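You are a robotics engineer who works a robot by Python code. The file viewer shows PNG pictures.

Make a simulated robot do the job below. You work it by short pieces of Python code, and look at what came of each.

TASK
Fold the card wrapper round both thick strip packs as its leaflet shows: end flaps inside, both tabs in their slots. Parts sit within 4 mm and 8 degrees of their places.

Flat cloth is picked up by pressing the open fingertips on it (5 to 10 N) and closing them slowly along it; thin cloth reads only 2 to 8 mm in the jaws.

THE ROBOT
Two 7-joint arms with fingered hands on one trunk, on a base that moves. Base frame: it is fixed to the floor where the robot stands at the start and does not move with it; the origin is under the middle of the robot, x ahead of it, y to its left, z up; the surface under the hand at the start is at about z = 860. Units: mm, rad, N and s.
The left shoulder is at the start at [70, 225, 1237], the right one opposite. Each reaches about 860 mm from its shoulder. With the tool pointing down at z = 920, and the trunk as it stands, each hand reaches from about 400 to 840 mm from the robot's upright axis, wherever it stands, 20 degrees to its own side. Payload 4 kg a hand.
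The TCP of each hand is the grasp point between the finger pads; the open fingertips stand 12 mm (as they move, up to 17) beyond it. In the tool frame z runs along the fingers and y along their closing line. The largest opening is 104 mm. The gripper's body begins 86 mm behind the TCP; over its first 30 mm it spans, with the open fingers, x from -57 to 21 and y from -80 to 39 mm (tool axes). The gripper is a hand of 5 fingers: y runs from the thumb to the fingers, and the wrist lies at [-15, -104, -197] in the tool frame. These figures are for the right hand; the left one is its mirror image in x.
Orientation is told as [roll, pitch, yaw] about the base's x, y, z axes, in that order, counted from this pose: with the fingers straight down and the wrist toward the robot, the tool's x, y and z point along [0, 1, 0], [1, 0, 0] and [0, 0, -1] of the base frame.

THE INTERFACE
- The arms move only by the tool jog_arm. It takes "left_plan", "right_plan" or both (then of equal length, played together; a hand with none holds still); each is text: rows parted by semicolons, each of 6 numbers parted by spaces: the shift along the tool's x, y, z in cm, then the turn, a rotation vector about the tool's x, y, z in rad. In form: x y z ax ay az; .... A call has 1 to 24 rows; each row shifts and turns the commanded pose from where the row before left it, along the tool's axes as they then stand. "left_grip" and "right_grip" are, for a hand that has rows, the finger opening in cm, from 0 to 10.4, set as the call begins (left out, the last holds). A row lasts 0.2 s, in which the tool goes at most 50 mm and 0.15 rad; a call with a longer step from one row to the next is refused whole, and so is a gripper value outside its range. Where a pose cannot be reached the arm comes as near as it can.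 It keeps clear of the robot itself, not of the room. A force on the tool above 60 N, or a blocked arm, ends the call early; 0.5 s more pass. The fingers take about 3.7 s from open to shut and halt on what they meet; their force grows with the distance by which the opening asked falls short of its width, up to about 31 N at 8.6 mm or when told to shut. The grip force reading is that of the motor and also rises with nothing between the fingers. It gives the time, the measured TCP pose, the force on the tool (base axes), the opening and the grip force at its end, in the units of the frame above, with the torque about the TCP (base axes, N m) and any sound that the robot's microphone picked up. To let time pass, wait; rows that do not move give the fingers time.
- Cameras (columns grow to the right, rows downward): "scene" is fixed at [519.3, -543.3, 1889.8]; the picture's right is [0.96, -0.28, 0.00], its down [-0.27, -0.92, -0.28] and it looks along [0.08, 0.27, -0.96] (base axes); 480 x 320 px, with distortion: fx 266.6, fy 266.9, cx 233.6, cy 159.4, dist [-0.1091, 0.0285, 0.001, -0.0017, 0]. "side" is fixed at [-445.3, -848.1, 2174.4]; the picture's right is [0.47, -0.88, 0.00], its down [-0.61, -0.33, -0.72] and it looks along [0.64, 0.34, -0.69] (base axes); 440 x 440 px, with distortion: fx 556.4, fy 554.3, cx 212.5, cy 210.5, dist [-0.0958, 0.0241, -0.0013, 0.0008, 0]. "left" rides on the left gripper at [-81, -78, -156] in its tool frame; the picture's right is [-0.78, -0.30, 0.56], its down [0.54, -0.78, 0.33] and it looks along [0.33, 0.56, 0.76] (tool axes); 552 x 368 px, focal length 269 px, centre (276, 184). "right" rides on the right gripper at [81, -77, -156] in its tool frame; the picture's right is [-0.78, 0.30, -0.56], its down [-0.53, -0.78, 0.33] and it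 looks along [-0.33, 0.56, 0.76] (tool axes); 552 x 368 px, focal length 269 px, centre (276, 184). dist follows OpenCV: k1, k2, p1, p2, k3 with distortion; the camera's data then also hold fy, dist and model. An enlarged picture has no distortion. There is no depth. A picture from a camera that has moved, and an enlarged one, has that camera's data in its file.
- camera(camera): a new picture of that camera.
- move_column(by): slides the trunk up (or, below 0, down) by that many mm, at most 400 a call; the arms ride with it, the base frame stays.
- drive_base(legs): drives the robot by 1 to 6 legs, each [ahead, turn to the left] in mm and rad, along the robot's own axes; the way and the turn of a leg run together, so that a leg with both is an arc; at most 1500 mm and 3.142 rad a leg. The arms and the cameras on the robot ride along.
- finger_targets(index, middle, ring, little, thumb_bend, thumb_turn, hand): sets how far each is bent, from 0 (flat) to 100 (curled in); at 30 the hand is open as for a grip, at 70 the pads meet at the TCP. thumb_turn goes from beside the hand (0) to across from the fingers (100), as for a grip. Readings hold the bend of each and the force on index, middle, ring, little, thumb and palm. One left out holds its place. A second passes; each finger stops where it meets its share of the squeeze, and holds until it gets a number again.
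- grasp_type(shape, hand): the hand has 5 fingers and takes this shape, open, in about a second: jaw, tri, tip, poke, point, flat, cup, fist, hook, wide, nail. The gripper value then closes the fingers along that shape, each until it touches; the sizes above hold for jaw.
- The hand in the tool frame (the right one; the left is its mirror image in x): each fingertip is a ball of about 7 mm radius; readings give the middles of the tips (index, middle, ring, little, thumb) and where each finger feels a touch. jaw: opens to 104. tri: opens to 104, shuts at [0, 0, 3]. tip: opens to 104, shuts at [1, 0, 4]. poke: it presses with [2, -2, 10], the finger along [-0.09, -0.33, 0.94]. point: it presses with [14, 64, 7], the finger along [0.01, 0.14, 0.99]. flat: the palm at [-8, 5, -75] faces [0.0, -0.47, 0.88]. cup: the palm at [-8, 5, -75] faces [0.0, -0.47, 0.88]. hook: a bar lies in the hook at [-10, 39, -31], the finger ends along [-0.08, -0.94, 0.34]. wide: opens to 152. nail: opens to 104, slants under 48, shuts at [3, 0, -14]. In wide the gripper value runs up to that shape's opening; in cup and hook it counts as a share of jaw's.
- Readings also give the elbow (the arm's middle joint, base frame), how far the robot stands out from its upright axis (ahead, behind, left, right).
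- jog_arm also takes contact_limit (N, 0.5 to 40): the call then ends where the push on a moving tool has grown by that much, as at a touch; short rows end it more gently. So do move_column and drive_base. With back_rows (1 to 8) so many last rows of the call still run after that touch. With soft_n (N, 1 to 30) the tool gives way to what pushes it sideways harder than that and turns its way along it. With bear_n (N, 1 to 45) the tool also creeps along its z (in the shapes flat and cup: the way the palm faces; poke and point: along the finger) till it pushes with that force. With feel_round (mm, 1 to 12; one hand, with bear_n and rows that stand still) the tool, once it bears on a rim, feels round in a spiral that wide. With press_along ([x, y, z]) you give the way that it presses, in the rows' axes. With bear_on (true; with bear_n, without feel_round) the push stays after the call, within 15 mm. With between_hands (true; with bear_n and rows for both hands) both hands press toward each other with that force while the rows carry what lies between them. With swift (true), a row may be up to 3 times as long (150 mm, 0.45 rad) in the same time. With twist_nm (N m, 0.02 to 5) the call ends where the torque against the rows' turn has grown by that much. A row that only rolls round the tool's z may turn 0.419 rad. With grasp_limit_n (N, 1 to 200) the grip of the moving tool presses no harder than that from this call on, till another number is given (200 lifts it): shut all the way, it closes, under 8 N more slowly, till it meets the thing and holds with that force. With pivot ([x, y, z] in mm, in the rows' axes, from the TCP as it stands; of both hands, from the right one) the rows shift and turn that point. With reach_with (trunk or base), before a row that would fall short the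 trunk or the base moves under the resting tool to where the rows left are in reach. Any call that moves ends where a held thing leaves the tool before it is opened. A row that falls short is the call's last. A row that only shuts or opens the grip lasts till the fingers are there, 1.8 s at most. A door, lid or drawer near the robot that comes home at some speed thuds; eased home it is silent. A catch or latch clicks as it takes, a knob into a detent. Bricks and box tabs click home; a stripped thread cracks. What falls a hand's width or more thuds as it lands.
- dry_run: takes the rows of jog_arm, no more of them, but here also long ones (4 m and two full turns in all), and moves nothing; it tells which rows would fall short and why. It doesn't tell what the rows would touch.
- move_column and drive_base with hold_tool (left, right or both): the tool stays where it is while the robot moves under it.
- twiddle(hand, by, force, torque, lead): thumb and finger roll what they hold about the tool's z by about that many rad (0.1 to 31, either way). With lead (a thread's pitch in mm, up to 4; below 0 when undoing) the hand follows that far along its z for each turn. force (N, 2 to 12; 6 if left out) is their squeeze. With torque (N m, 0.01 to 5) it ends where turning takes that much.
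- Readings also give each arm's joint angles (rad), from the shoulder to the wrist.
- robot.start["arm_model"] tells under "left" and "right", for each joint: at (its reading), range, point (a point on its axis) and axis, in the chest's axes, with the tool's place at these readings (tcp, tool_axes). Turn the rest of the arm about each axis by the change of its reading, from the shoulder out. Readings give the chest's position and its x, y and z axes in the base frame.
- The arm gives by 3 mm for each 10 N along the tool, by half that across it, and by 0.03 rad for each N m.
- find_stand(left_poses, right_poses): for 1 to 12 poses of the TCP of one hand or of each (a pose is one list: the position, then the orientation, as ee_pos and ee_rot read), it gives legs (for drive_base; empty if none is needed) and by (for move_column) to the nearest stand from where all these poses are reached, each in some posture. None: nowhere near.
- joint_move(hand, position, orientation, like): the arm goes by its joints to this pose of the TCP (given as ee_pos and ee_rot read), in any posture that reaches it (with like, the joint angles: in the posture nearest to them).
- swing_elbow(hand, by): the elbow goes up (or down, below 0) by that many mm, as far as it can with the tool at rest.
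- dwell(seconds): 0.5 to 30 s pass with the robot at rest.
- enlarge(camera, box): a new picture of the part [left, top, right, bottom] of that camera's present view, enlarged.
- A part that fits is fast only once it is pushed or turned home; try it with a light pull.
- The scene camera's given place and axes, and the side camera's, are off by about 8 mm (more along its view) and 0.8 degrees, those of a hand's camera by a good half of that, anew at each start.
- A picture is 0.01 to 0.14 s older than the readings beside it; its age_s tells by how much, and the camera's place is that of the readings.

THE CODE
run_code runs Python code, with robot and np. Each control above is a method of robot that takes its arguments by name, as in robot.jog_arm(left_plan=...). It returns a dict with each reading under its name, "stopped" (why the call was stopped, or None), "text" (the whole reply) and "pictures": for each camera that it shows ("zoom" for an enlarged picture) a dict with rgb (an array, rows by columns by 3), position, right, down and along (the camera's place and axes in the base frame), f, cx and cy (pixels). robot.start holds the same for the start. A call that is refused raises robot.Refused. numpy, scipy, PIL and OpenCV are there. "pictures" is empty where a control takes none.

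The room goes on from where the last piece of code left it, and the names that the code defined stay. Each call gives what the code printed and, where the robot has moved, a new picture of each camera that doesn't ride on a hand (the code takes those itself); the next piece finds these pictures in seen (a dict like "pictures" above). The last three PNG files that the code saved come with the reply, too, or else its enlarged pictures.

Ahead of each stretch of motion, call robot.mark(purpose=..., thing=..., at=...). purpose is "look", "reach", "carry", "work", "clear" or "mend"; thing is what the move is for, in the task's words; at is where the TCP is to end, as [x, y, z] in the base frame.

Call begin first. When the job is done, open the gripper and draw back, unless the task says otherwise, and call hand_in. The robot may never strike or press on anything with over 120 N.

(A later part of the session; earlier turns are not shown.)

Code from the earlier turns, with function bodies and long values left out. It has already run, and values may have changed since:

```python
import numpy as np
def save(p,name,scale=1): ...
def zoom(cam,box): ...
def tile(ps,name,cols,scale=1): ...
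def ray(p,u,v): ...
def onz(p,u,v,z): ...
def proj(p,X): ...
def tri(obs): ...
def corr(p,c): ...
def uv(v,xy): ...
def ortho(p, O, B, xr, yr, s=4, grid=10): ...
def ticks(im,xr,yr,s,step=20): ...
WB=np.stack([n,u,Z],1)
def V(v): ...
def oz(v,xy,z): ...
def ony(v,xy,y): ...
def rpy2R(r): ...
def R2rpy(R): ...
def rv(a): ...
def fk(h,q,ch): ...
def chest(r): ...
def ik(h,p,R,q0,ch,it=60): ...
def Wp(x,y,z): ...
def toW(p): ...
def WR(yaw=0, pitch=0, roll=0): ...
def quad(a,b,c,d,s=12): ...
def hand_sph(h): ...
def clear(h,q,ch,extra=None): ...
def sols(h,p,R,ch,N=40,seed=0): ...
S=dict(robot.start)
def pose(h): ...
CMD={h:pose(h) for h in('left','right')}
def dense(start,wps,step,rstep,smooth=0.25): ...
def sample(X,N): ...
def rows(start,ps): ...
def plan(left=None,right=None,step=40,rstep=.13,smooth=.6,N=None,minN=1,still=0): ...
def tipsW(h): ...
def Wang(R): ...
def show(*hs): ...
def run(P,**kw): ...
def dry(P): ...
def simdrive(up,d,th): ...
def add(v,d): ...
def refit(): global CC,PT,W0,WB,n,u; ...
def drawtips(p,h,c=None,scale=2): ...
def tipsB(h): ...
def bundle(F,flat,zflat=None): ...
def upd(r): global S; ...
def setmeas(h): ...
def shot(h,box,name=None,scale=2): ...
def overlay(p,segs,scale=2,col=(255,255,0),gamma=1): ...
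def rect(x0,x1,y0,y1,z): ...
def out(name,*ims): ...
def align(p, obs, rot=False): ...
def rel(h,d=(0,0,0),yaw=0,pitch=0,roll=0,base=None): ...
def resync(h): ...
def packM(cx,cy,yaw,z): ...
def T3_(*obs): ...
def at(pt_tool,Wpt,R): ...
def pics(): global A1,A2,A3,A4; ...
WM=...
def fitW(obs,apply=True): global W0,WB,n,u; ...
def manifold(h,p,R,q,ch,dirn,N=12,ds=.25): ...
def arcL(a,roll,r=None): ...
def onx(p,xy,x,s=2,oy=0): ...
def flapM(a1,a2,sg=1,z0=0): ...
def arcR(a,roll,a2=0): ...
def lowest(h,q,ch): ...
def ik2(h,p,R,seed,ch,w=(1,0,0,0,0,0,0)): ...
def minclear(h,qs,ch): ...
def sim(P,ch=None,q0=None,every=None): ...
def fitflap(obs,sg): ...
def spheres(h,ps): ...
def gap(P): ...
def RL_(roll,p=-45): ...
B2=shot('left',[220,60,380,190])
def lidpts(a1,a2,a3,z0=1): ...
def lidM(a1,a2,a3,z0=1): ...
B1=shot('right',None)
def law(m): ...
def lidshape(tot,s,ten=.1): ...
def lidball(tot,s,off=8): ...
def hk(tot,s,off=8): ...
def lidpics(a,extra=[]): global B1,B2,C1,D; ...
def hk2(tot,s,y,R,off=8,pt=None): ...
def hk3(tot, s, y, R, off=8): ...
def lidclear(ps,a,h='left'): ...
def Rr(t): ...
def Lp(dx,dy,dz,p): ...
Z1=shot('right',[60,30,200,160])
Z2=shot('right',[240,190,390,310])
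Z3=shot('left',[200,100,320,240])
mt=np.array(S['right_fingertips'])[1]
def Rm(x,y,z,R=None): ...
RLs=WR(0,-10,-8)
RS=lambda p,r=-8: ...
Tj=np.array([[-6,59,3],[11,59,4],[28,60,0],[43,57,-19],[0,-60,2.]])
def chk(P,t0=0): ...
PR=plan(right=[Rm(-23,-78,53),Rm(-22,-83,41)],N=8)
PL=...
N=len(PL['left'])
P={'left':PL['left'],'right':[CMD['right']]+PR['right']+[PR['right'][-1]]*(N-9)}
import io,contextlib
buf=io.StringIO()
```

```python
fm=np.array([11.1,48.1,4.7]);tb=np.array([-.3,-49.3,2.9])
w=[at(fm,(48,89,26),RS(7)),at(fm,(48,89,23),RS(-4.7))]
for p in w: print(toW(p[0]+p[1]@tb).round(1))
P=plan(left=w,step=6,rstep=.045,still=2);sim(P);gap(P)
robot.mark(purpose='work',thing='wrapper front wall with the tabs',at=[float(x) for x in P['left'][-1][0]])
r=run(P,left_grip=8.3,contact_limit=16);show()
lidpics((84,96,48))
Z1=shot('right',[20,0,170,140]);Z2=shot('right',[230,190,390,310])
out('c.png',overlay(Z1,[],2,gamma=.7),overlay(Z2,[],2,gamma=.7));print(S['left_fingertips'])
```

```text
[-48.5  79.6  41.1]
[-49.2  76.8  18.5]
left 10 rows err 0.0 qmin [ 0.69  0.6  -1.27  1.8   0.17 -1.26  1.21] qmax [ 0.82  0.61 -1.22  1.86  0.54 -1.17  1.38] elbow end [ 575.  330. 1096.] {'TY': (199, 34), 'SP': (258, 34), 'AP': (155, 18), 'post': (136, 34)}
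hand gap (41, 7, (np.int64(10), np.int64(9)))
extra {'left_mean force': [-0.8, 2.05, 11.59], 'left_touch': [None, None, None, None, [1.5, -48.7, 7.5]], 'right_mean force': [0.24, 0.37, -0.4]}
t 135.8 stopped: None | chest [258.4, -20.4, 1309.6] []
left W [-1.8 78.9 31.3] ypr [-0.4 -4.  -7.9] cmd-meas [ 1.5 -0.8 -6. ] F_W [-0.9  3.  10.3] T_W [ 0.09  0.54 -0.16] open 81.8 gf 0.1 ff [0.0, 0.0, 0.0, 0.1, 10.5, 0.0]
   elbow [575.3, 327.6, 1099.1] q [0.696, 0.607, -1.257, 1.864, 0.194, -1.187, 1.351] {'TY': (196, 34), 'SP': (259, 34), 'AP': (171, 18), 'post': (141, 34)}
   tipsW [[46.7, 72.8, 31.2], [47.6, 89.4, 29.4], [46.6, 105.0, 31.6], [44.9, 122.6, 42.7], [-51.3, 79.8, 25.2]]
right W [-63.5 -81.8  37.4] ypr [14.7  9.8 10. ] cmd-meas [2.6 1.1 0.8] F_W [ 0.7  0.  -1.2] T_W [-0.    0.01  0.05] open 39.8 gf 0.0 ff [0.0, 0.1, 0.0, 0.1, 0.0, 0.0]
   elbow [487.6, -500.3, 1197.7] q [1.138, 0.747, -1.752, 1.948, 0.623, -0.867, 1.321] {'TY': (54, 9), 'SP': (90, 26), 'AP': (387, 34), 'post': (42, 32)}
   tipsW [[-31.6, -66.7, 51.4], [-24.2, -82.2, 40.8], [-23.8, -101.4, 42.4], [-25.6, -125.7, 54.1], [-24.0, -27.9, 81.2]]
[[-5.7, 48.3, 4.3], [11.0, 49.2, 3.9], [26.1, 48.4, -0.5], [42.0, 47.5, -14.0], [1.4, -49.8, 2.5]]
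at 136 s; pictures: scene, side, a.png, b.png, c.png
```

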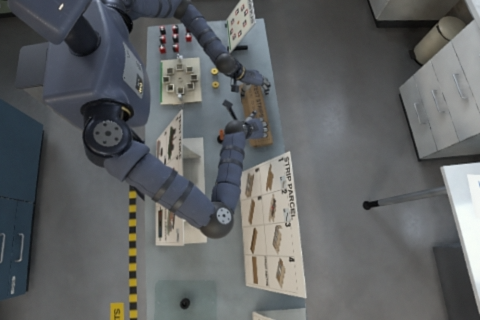

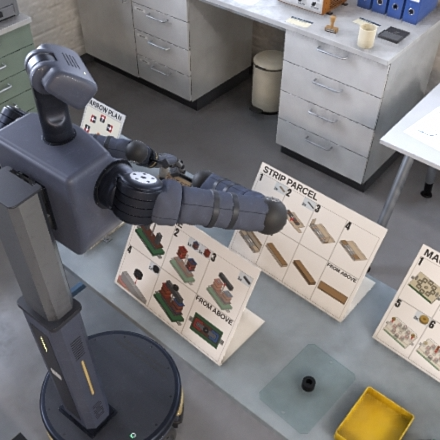

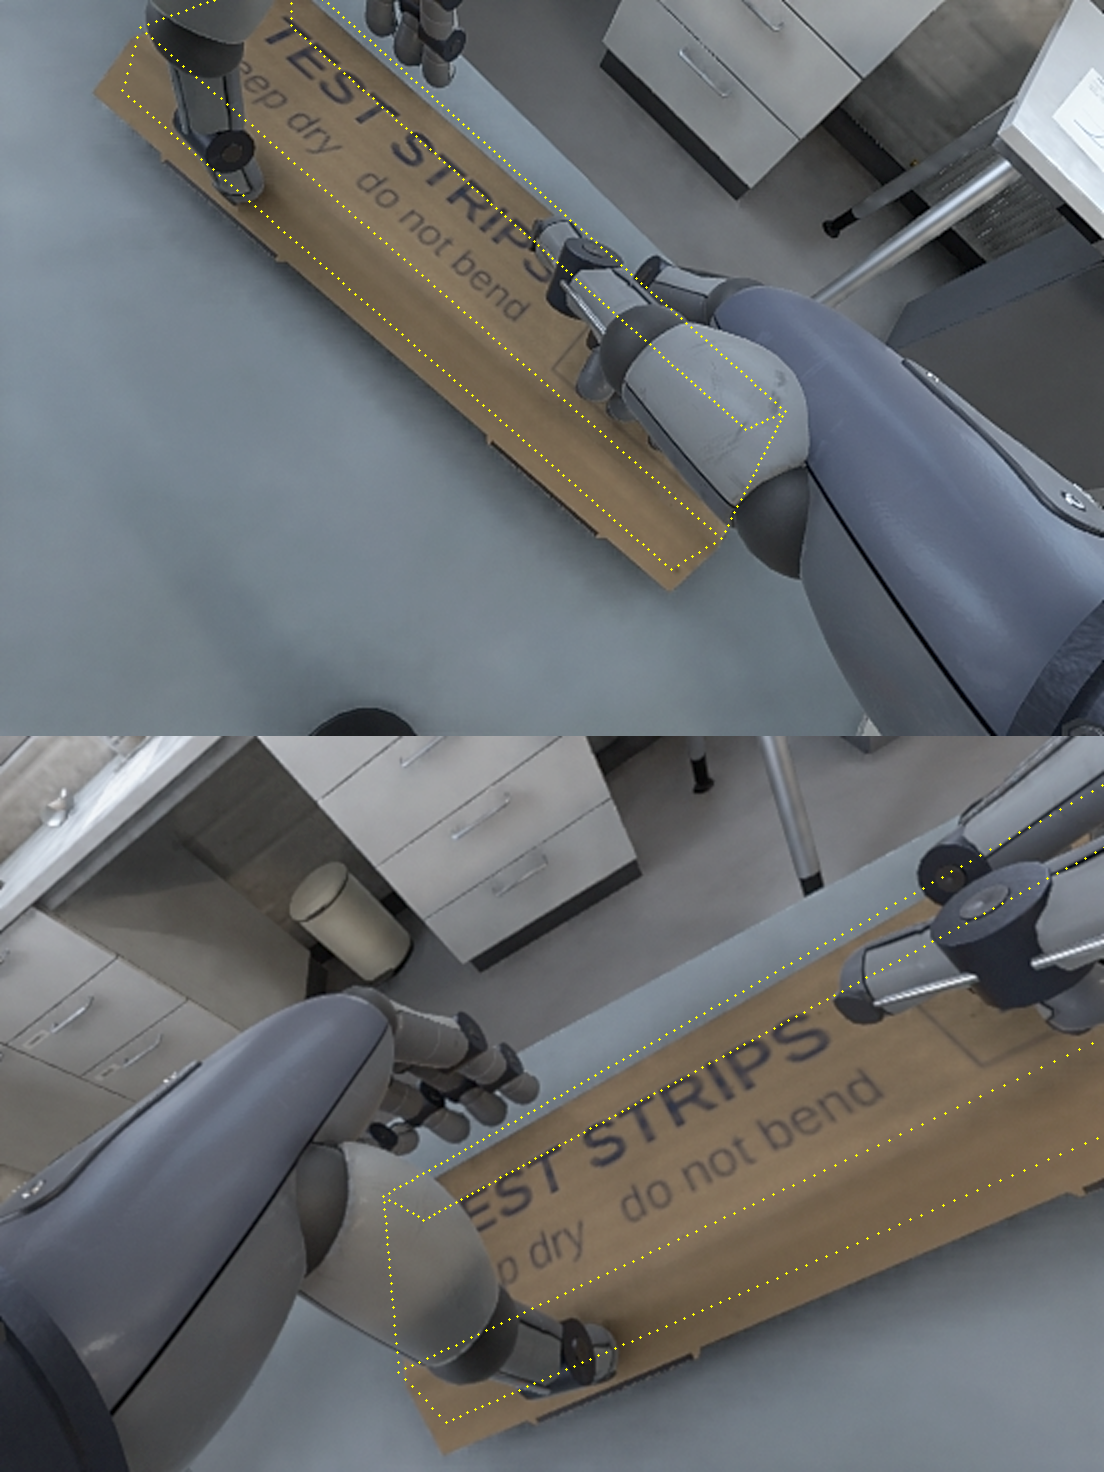

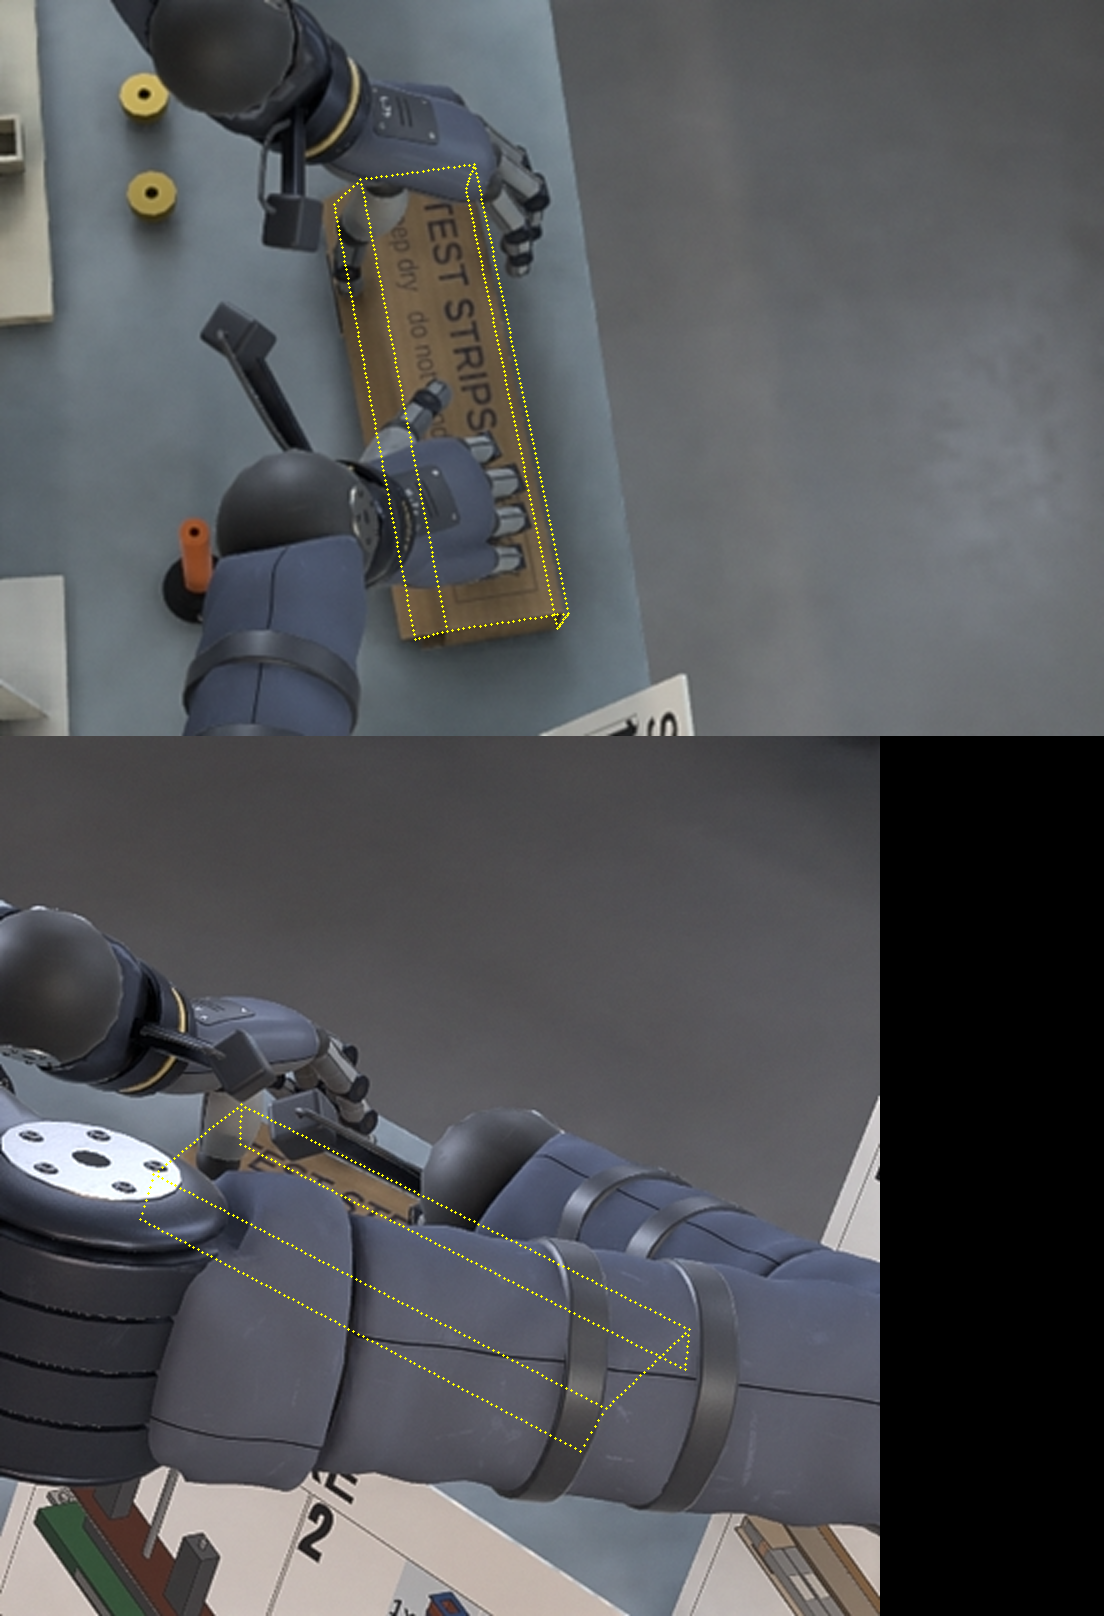

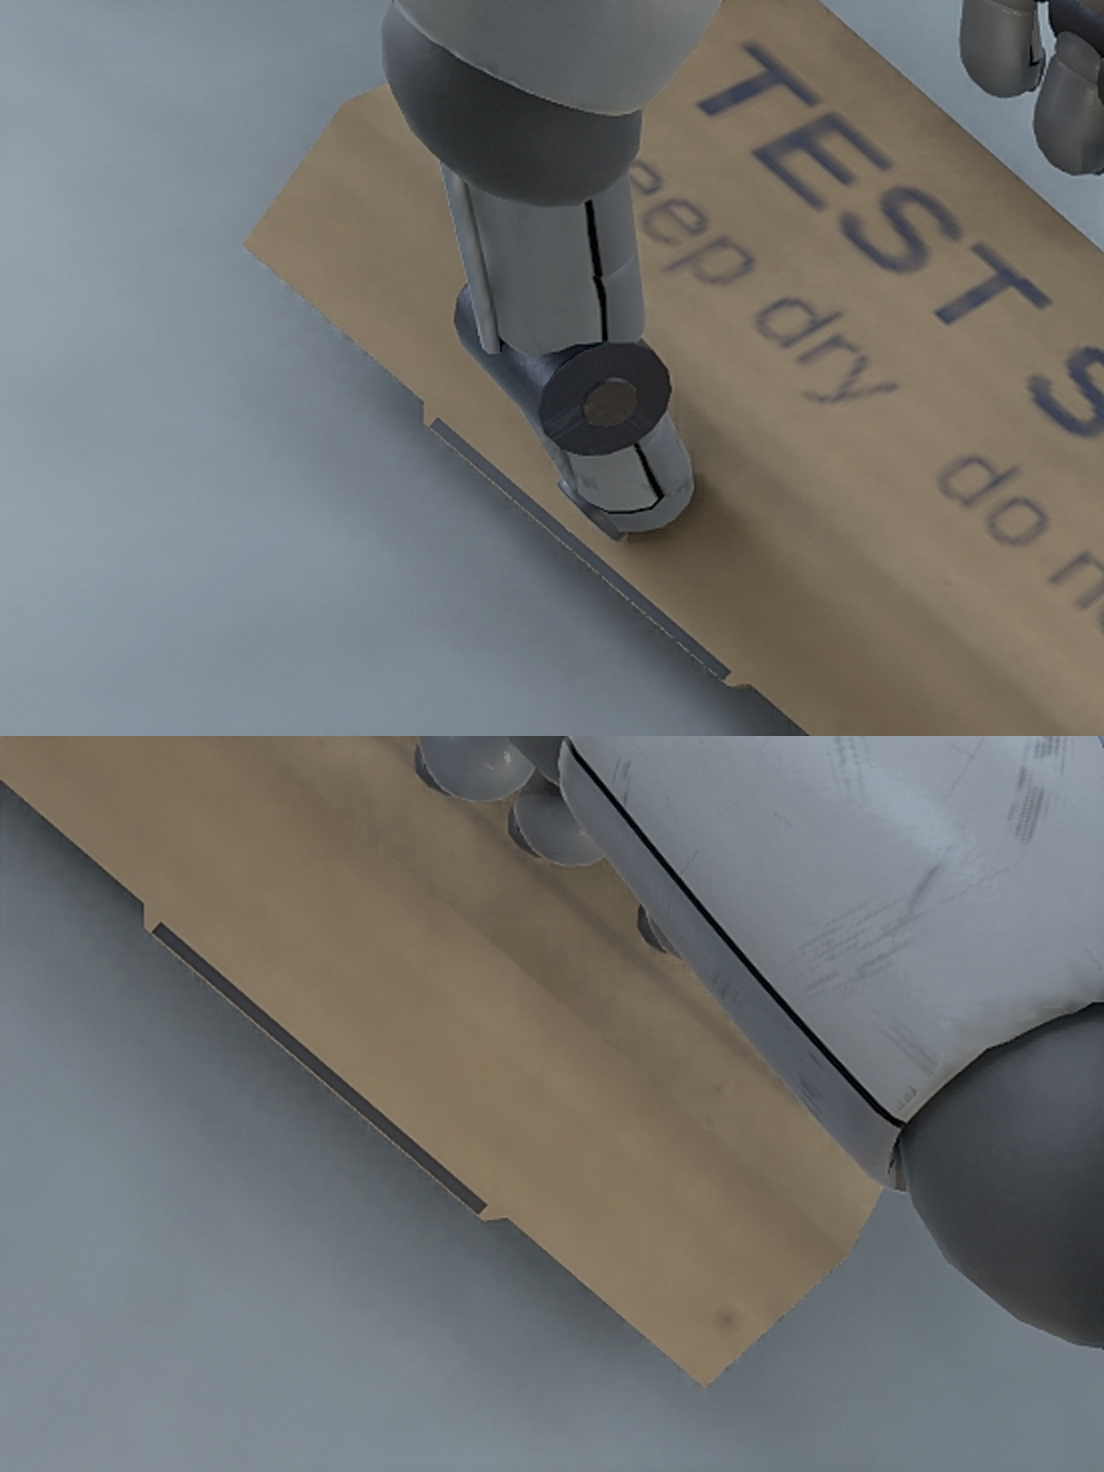

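```python
print(WM if len(str(WM))<900 else type(WM))
Z3=shot('left',[180,270,370,368]);Z4=shot('scene',[245,128,285,158])
print('corner L',T3_((Z1,(245,245),2,0),(B2,(443,1455),2,736)))
print('tab L out',T3_((Z1,(424,422),2,0),(B2,(536,1423),2,736)))
print('tab L in',T3_((Z1,(730,686),2,0),(B2,(698,1358),2,736)))
def ray(p,xy,sc=2,oy=0):
    u=(xy[0]/sc-p['cx'])/p['f'];v=((xy[1]-oy)/sc-p['cy'])/p['f'];d=np.array(p['along'])+u*np.array(p['right'])+v*np.array(p['down'])
    return toW(np.array(p['position'])),d@WB
def ony(p,xy,y,sc=2,oy=0):
    o,d=ray(p,xy,sc,oy);return (o+d*(y-o[1])/d[1]).round(1)
print('c3 L',ony(Z1,(343,102),147),'cornerL',ony(Z1,(245,245),143.6))
print('c3 R',ony(Z2,(848,1255),-147,2,736),'cornerR',ony(Z2,(706,1386),-143.6,2,736))
out('a.png',overlay(Z3,[],2,gamma=.7),overlay(Z4,lidM(90,91,26),2.3,gamma=.7))
```

```text
{'A': array([-46.481, 146.985,   0.   ]), 'B': array([ -46.277, -147.305,    0.   ]), 'lidL': array([156.127, 144.018,   0.   ]), 'lidR': array([ 155.914, -143.725,    0.   ]), 'flLn': array([-27.386, 239.751,   0.   ]), 'flLf': array([ 26.648, 239.92 ,   0.   ]), 'flRn': array([ -27.205, -240.249,    0.   ]), 'flRf': array([  26.458, -240.532,    0.   ]), 'inL': array([ 32.758, 147.503,   0.   ]), 'inR': array([  33.558, -147.166,    0.   ]), 'rootL': array([-33.717, 147.689,   0.   ]), 'rootR': array([ -33.376, -147.504,    0.   ]), 'sL1': array([-35.607, 111.339,   0.   ]), 'sL2': array([-35.721,  49.888,   0.   ]), 'sR1': array([-35.387, -49.319,   0.   ]), 'sR2': array([ -35.619, -111.259,    0.   ])}
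[-58.9 144.2  12.1] [0.1, 0.1]
corner L [-58.912 144.192  12.098]
[-61.  108.3  11.9] [0.4, 0.4]
tab L out [-60.966 108.288  11.882]
[-61.   52.1  11.4] [0.2, 0.2]
tab L in [-60.998  52.101  11.37 ]
c3 L [-37.6 147.   24.2] cornerL [-59.2 143.6  12.8]
c3 R [ -37.8 -147.    27. ] cornerR [ -59.6 -143.6   16.9]
at 136 s; pictures: a.png
```

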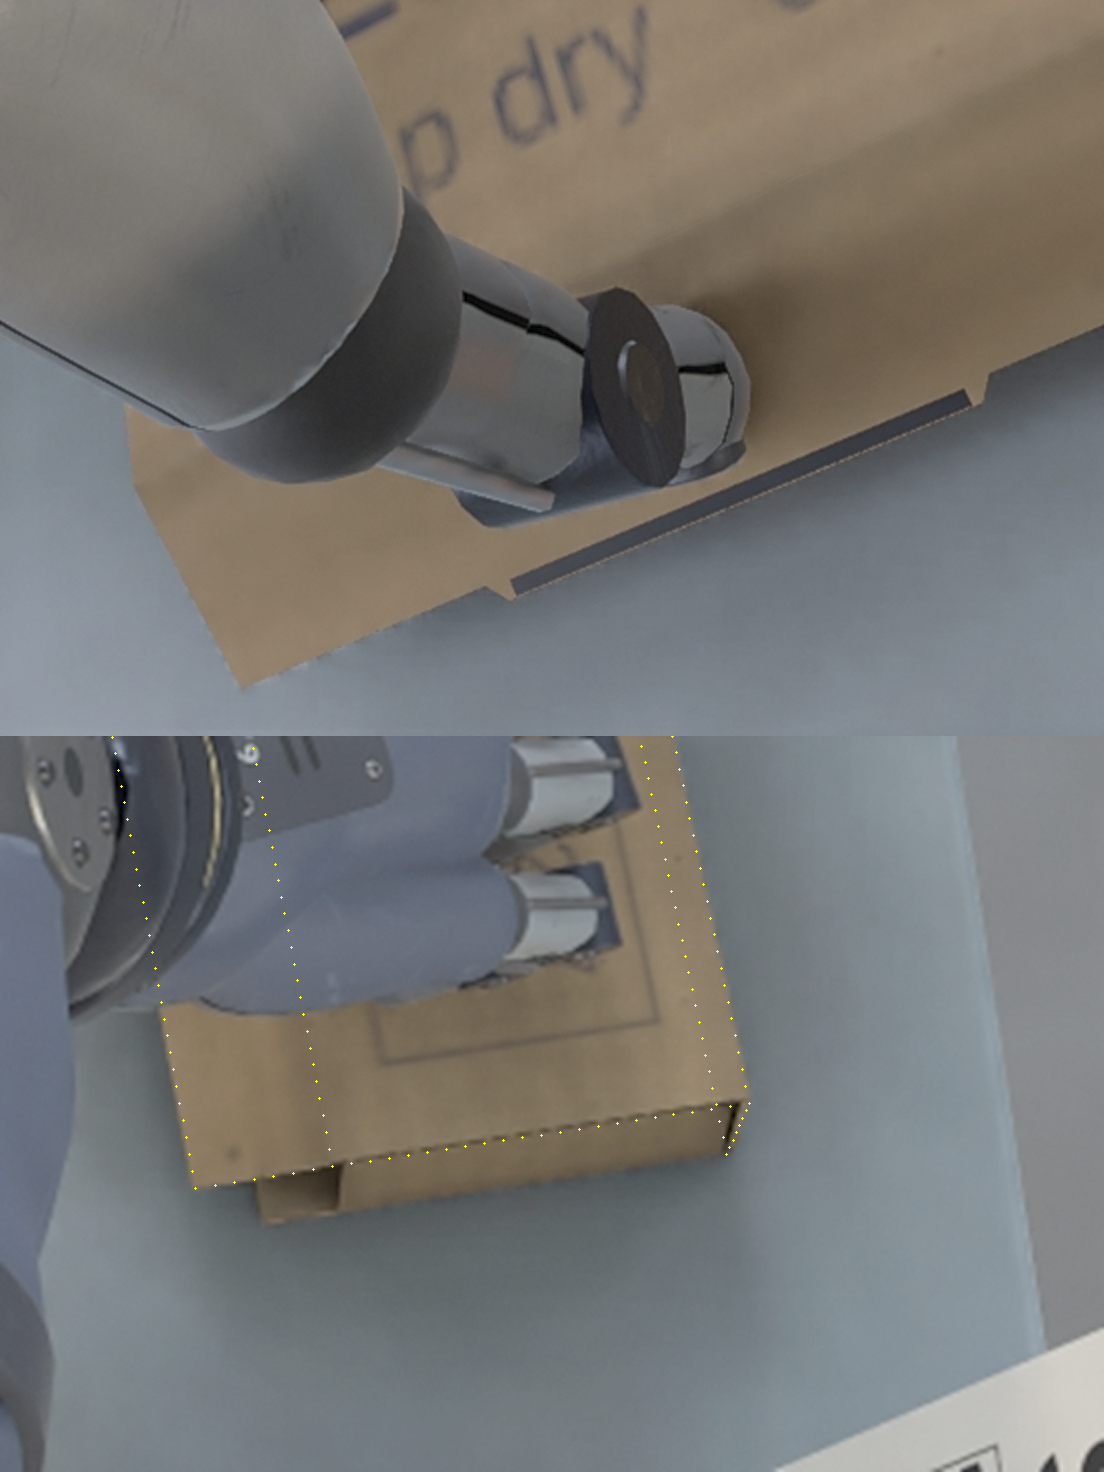

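```python
rayW=ray
def ray(p,u,v):
    d=np.array(p['along'])+(u-p['cx'])/p['f']*np.array(p['right'])+(v-p['cy'])/p.get('fy',p['f'])*np.array(p['down'])
    return np.array(p['position'],float),d/np.linalg.norm(d)
def ony(p,xy,y,sc=2,oy=0):
    o,d=rayW(p,xy,sc,oy);return (o+d*(y-o[1])/d[1]).round(1)
robot.mark(purpose='mend',thing='thumb on the wrapper front wall',at=[float(x) for x in Wp(-7,79,24)])
r=run(plan(left=[at(fm,(46,89,24),RS(6))],N=3));show('left')
fm=np.array([11.1,51.6,4.4]);tb=np.array([-.3,-52.8,2.7])
w=[at(tb,(-59,80,39),RS(5.3)),at(tb,(-58.5,79,15.5),RS(-6))]
for p in w: print(toW(p[0]+p[1]@fm).round(1),toW(p[0]).round(1))
P1=plan(left=w[:1],N=2);keep=CMD['left'];CMD['left']=w[0];P2=plan(left=w[1:],N=6,still=2);CMD['left']=keep
P={'left':P1['left']+P2['left']}
robot.mark(purpose='work',thing='wrapper front wall with the tabs',at=[float(x) for x in P['left'][-1][0]])
r=run(P,left_grip=9.0,contact_limit=18);show()
def tabpics(a):
    global Z1,Z2,Z3,Z4
    Z1=shot('right',[30,10,180,160]);Z2=shot('right',[230,190,390,310]);Z3=shot('left',[180,260,380,368]);Z4=shot('scene',[245,128,285,158])
    out('a.png',overlay(Z1,[],2,gamma=.7),overlay(Z2,[],2,gamma=.7));out('b.png',overlay(Z3,[],2,gamma=.7),overlay(Z4,lidM(*a),2.3,gamma=.7))
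tabpics((90,91,32));print(S['left_fingertips'])
```

```text
extra {'left_touch': [None, None, None, None, [0.6, -47.4, 10.2]]}
t 137.7 stopped: None | chest [259.9, -21.2, 1309.5] []
left W [-2.6 80.  35.6] ypr [-0.4  6.4 -8. ] cmd-meas [ 1.3 -0.6 -0.4] F_W [ 0.5 -0.4  0.2] T_W [-0.02  0.03  0.02] open 82.0 gf 0.0 ff [0.0, 0.0, 0.0, 0.0, 0.9, 0.0]
   elbow [596.2, 325.7, 1113.6] q [0.787, 0.602, -1.246, 1.806, 0.478, -1.216, 1.232] {'TY': (219, 34), 'SP': (261, 34), 'AP': (156, 19), 'post': (170, 34)}
   tipsW [[44.8, 72.7, 26.9], [45.9, 89.2, 24.9], [45.7, 104.8, 27.1], [46.9, 122.1, 39.1], [-51.8, 78.5, 38.3]]
[44.8 89.7 26.2] [-6.2 80.  36.8]
[45.5 91.6 23. ] [-6.3 80.4 23.6]
extra {'left_mean force': [-1.76, 1.25, 5.61], 'left_touch': [None, None, None, None, [-0.1, -50.4, 8.3]], 'right_mean force': [-0.2, 0.26, -0.34]}
t 140.2 stopped: None | chest [258.9, -21.9, 1309.8] []
left W [-9.8 80.5 26. ] ypr [-0.4 -5.5 -7.8] cmd-meas [ 3.5 -0.1 -2.4] F_W [-2.8  0.9  4.5] T_W [-0.01  0.23 -0.05] open 88.8 gf 0.0 ff [0.1, 0.1, 0.0, 0.1, 4.8, 0.0]
   elbow [567.3, 337.5, 1093.0] q [0.672, 0.625, -1.274, 1.887, 0.133, -1.173, 1.386] {'TY': (189, 34), 'SP': (262, 34), 'AP': (171, 27), 'post': (132, 34)}
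   tipsW [[42.1, 74.2, 28.1], [42.3, 91.1, 25.8], [44.0, 107.5, 27.3], [38.9, 125.8, 39.1], [-61.6, 79.9, 17.9]]
right W [-63.4 -81.4  37.5] ypr [14.6  9.9 10. ] cmd-meas [2.5 0.7 0.7] F_W [-0.1 -0.1  0.7] T_W [ 0.03 -0.01  0.03] open 39.8 gf 0.1 ff [0.1, 0.0, 0.0, 0.0, 0.0, 0.0]
   elbow [487.6, -500.3, 1197.7] q [1.138, 0.747, -1.752, 1.948, 0.623, -0.867, 1.321] {'TY': (54, 9), 'SP': (88, 26), 'AP': (388, 34), 'post': (43, 32)}
   tipsW [[-31.4, -66.3, 51.4], [-24.0, -81.8, 40.8], [-23.7, -101.0, 42.4], [-25.4, -125.3, 54.1], [-23.7, -27.5, 81.2]]
[[-6.2, 51.8, 3.7], [10.9, 51.9, 3.7], [26.9, 53.8, 0.2], [43.4, 50.0, -14.4], [0.1, -52.3, 3.1]]
at 140 s; pictures: scene, side, a.png, b.png
```

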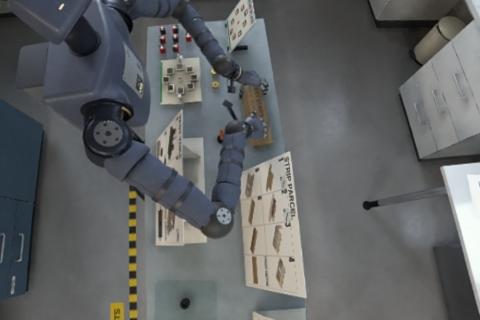

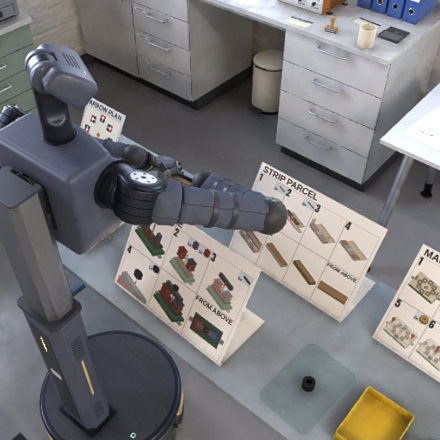

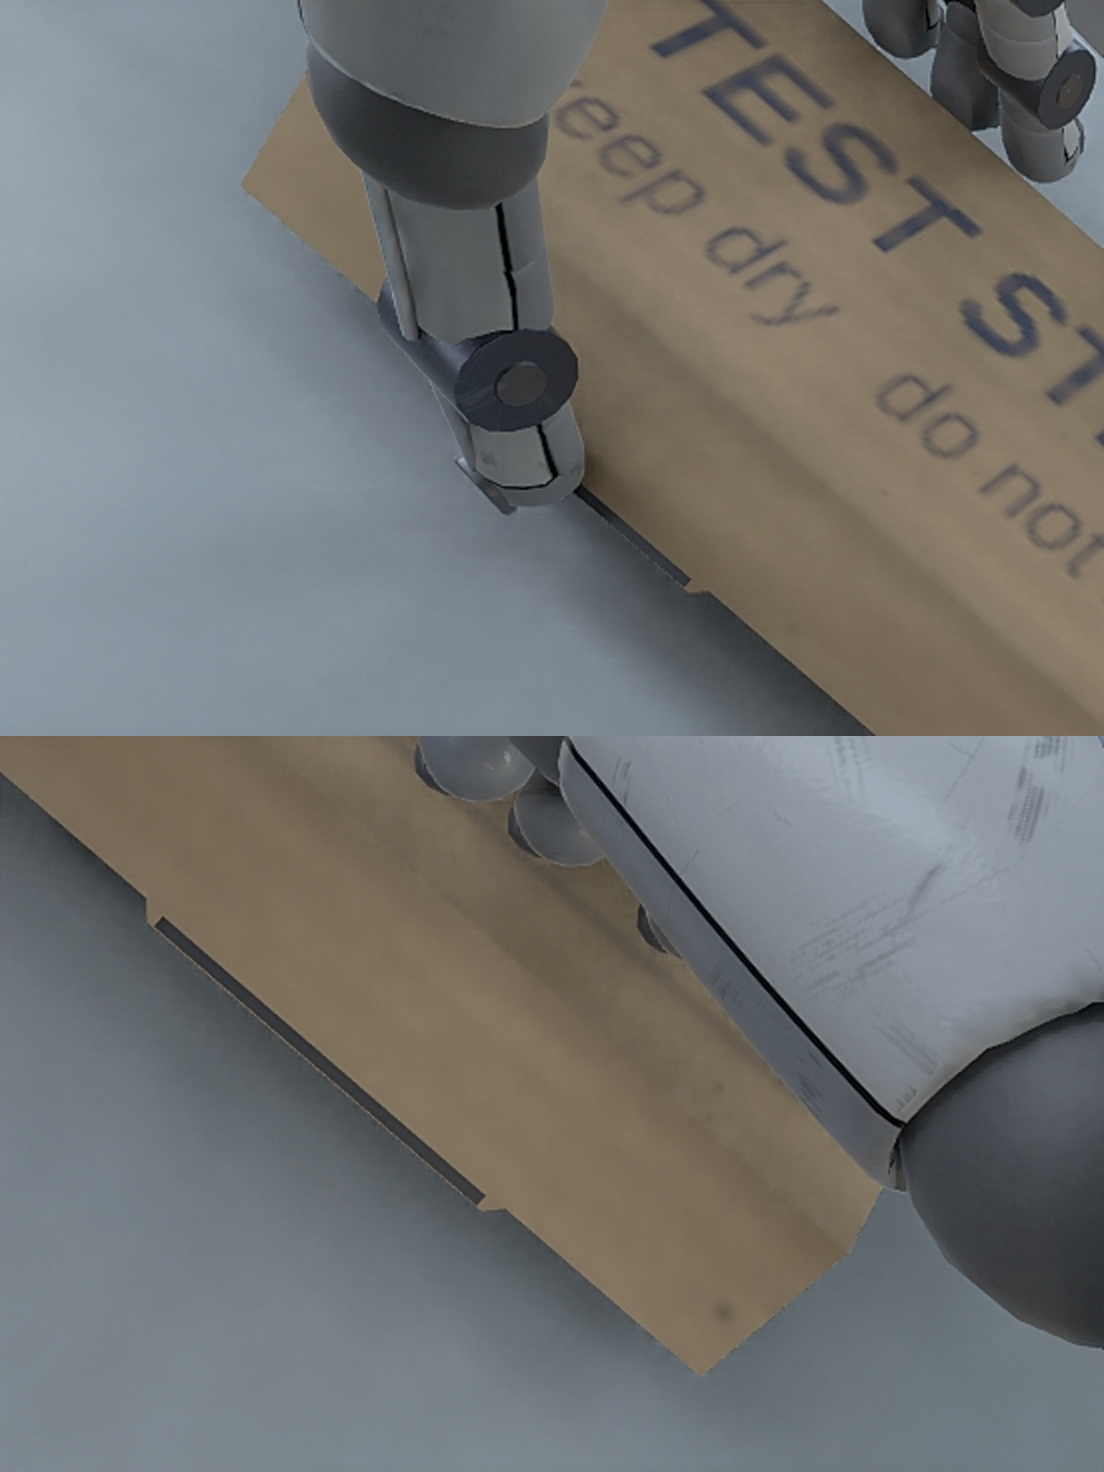

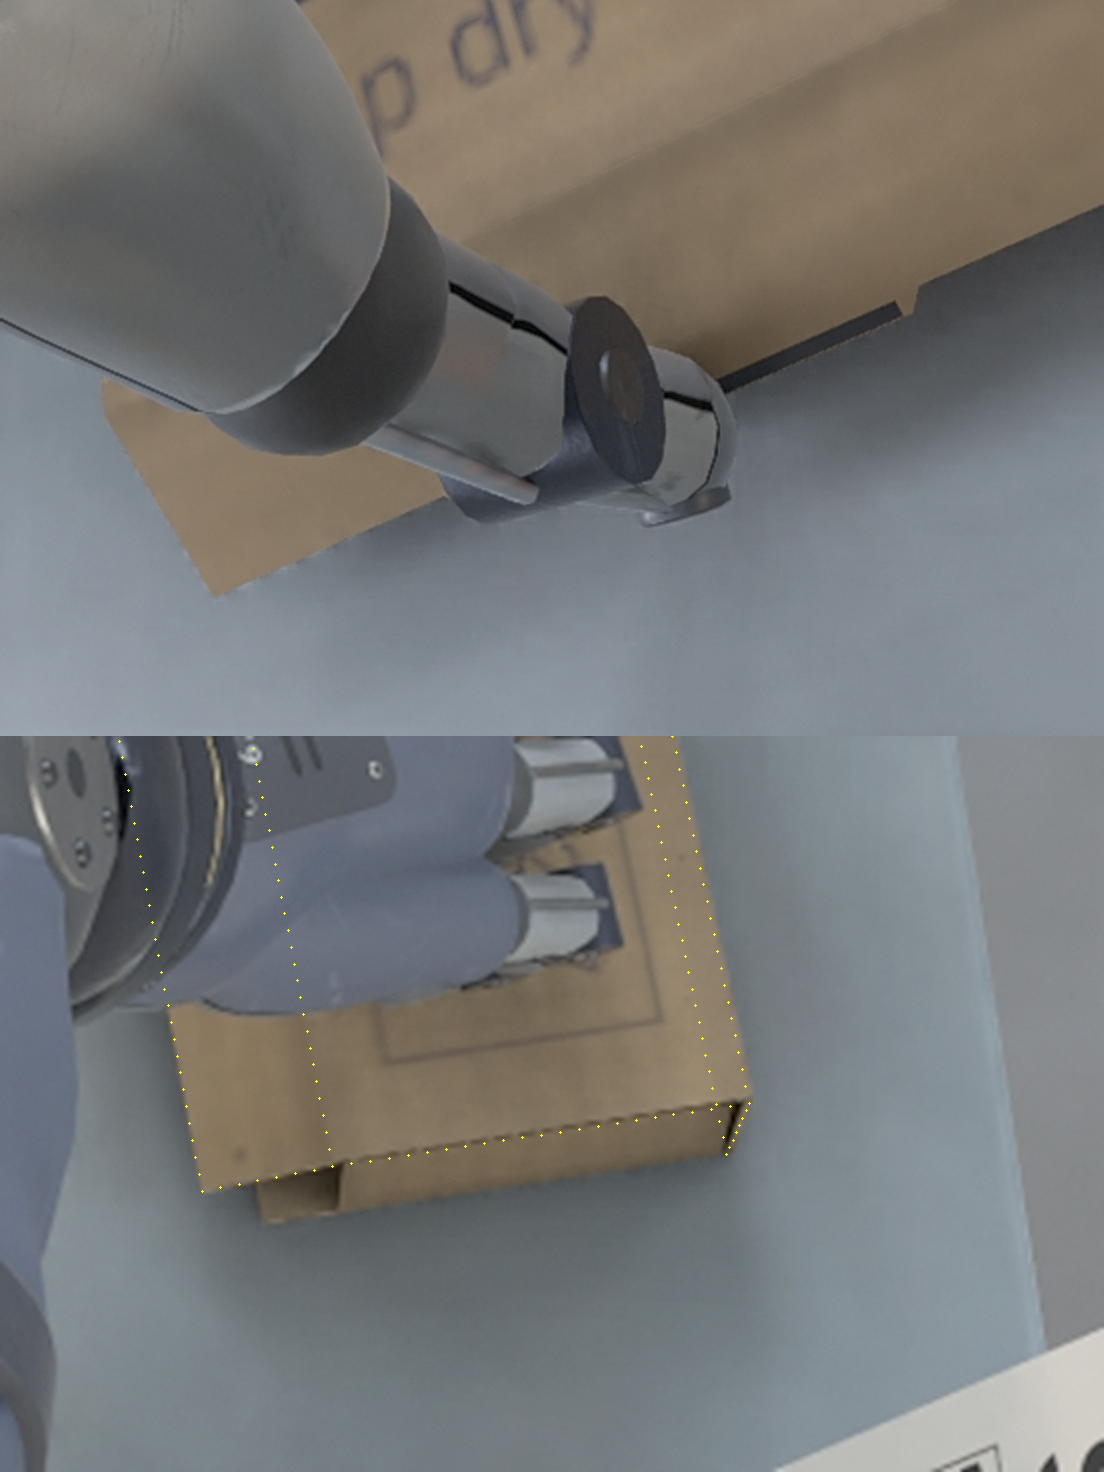

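```python
P=plan(left=[rel('left',(3.3,0,-1.5))],N=2,still=3)
robot.mark(purpose='work',thing='wrapper front wall with the tabs',at=[float(x) for x in P['left'][-1][0]])
r=run(P,left_grip=7.8);show()
tabpics((90,89,60));print(S['left_fingertips'])
```

```text
extra {'left_mean force': [-3.46, 0.71, 3.96], 'left_touch': [[-6.7, 41.7, 2.0], None, [26.4, 41.5, -0.4], None, [0.6, -48.1, 7.0]], 'right_mean force': [-0.42, -0.24, -0.15]}
t 141.2 stopped: None | chest [259.0, -22.1, 1309.8] []
left W [-6.6 80.5 23. ] ypr [-0.4 -5.5 -7.8] cmd-meas [ 3.6 -0.1 -0.9] F_W [-2.9 -0.5  3.7] T_W [ 0.    0.18 -0.07] open 85.3 gf 4.9 ff [0.9, 0.0, 1.5, 0.1, 6.1, 0.0]
   elbow [569.1, 335.0, 1097.3] q [0.672, 0.621, -1.274, 1.873, 0.131, -1.164, 1.382] {'TY': (192, 34), 'SP': (261, 34), 'AP': (171, 27), 'post': (131, 34)}
   tipsW [[41.5, 74.8, 23.0], [43.0, 91.1, 22.0], [40.3, 107.9, 24.1], [37.8, 125.6, 35.1], [-58.1, 79.5, 15.4]]
right W [-63.3 -81.6  37.6] ypr [14.6  9.9 10. ] cmd-meas [2.4 0.9 0.6] F_W [-0.4 -0.1  0.7] T_W [0.03 0.   0.  ] open 39.8 gf 0.1 ff [0.0, 0.0, 0.0, 0.0, 0.0, 0.0]
   elbow [487.6, -500.3, 1197.7] q [1.138, 0.747, -1.752, 1.948, 0.623, -0.867, 1.321] {'TY': (54, 9), 'SP': (88, 26), 'AP': (388, 34), 'post': (43, 32)}
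   tipsW [[-31.3, -66.5, 51.5], [-23.9, -82.0, 40.9], [-23.6, -101.2, 42.5], [-25.3, -125.4, 54.2], [-23.6, -27.7, 81.3]]
[[-5.3, 47.8, 5.4], [11.0, 49.3, 4.3], [27.3, 46.9, -0.3], [43.4, 45.6, -13.8], [-0.4, -52.0, 2.7]]
at 141 s; pictures: scene, side, a.png, b.png
```

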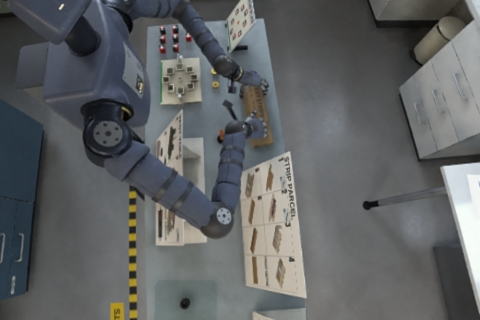

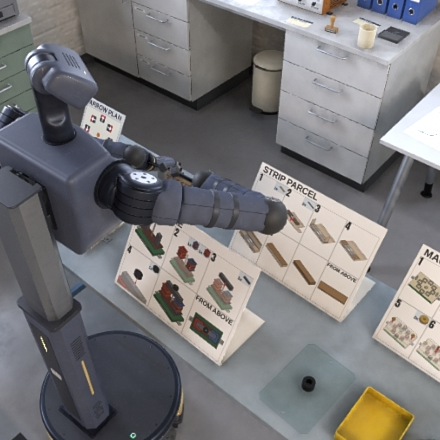

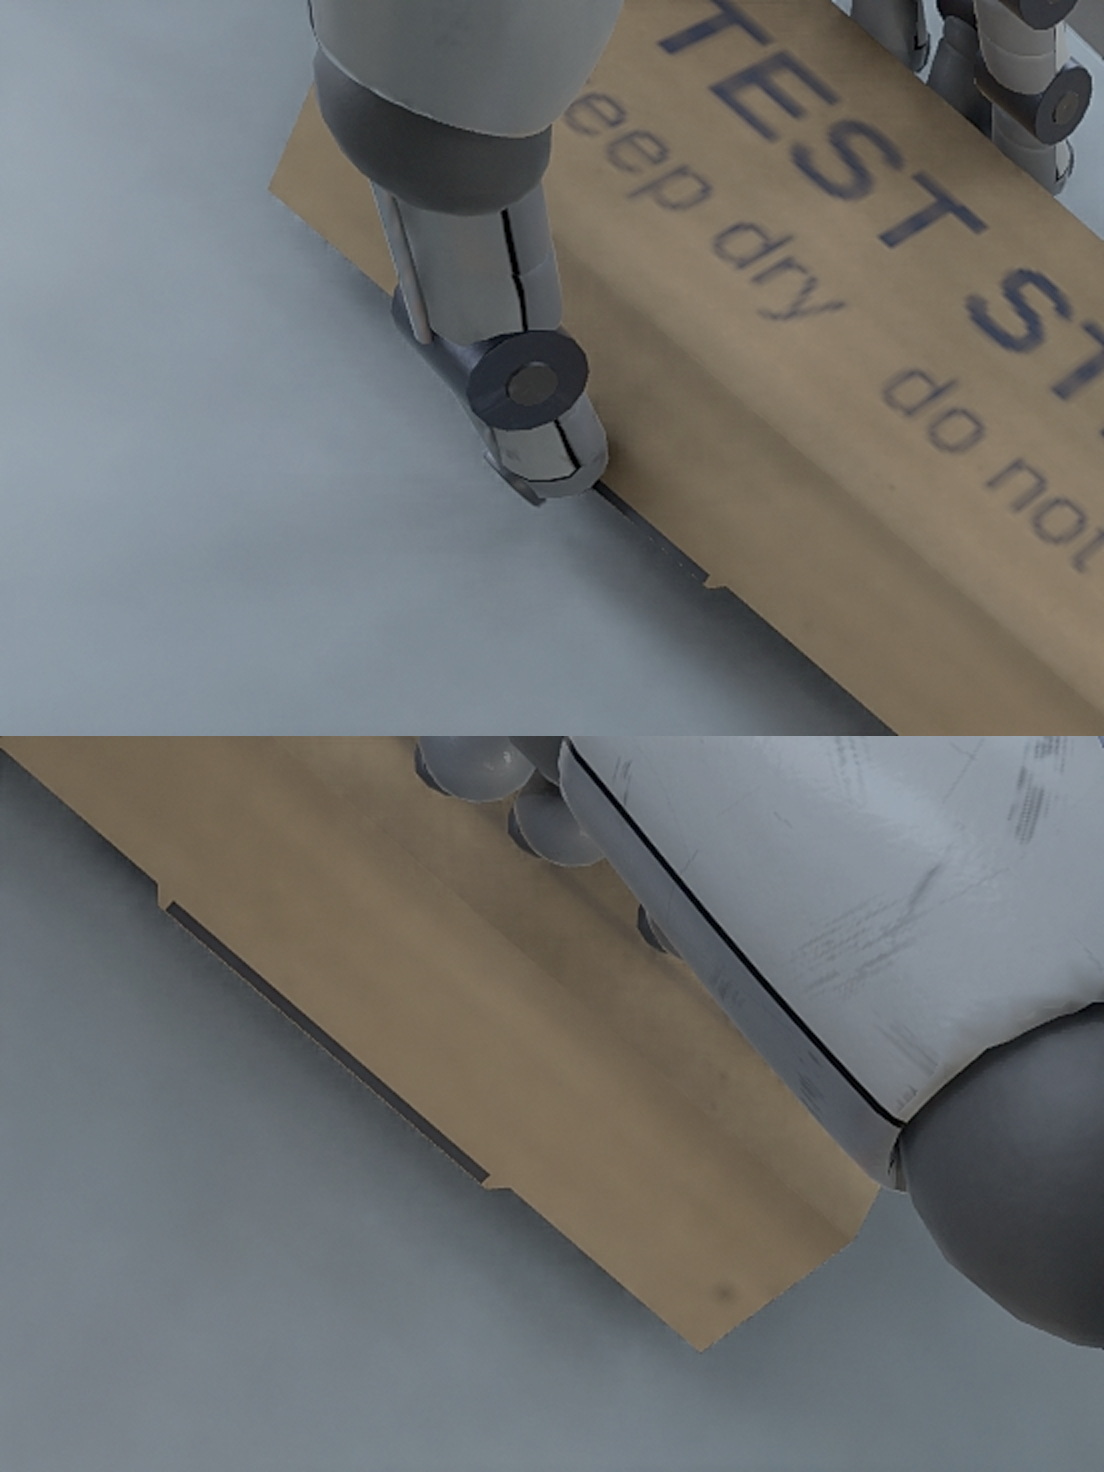

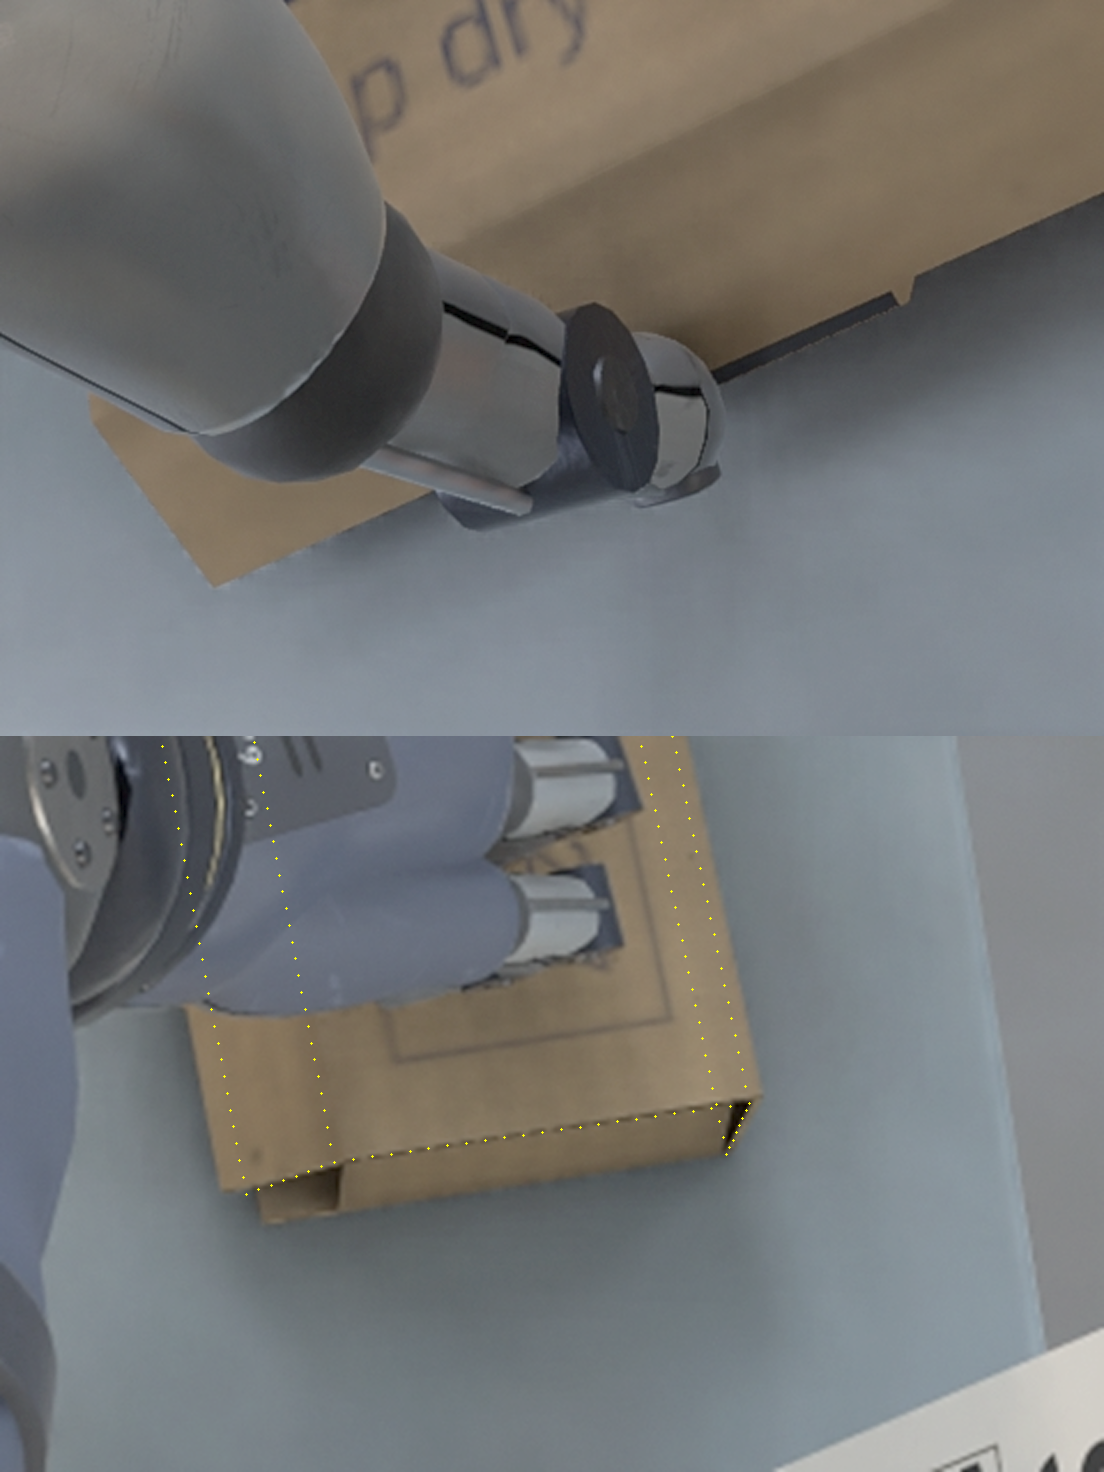

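```python
P=plan(left=[rel('left',(1.5,0,0))],N=2,still=4)
r=run(P,left_grip=7.5,grasp_limit_n=25);show()
tabpics((90,87,65));print(S['left_fingertips'])
```

```text
extra {'left_mean force': [-3.36, 0.62, 4.01], 'left_touch': [[-6.7, 42.3, 0.0], None, [27.6, 41.9, -0.6], None, [1.1, -47.8, 6.9]], 'right_mean force': [-0.07, 0.01, -0.08]}
t 142.6 stopped: None | chest [258.9, -22.1, 1309.8] []
left W [-5.4 81.  22.5] ypr [-0.5 -5.6 -7.8] cmd-meas [ 3.9 -0.5 -0.4] F_W [-3.3  0.4  4.1] T_W [ 0.02  0.19 -0.06] open 85.3 gf 4.6 ff [0.9, 0.0, 1.3, 0.0, 6.0, 0.1]
   elbow [571.6, 336.1, 1096.0] q [0.672, 0.62, -1.272, 1.868, 0.131, -1.159, 1.382] {'TY': (193, 34), 'SP': (261, 34), 'AP': (171, 27), 'post': (132, 34)}
   tipsW [[42.6, 75.3, 22.6], [44.1, 91.6, 21.6], [41.4, 108.3, 23.7], [39.0, 126.1, 34.7], [-56.4, 80.0, 14.3]]
right W [-63.3 -81.6  37.6] ypr [14.6  9.9 10. ] cmd-meas [2.4 0.9 0.6] F_W [ 0.2 -0.2  0.1] T_W [-0.01 -0.    0.  ] open 39.8 gf 0.1 ff [0.0, 0.0, 0.0, 0.1, 0.0, 0.0]
   elbow [487.6, -500.3, 1197.7] q [1.138, 0.747, -1.752, 1.948, 0.623, -0.867, 1.321] {'TY': (54, 9), 'SP': (88, 26), 'AP': (388, 34), 'post': (43, 32)}
   tipsW [[-31.3, -66.5, 51.5], [-23.9, -82.0, 40.9], [-23.6, -101.2, 42.5], [-25.3, -125.4, 54.2], [-23.6, -27.7, 81.3]]
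[[-5.3, 47.8, 5.4], [11.0, 49.3, 4.3], [27.3, 46.9, -0.3], [43.4, 45.6, -13.8], [-0.3, -51.5, 3.2]]
at 143 s; pictures: scene, side, a.png, b.png
```

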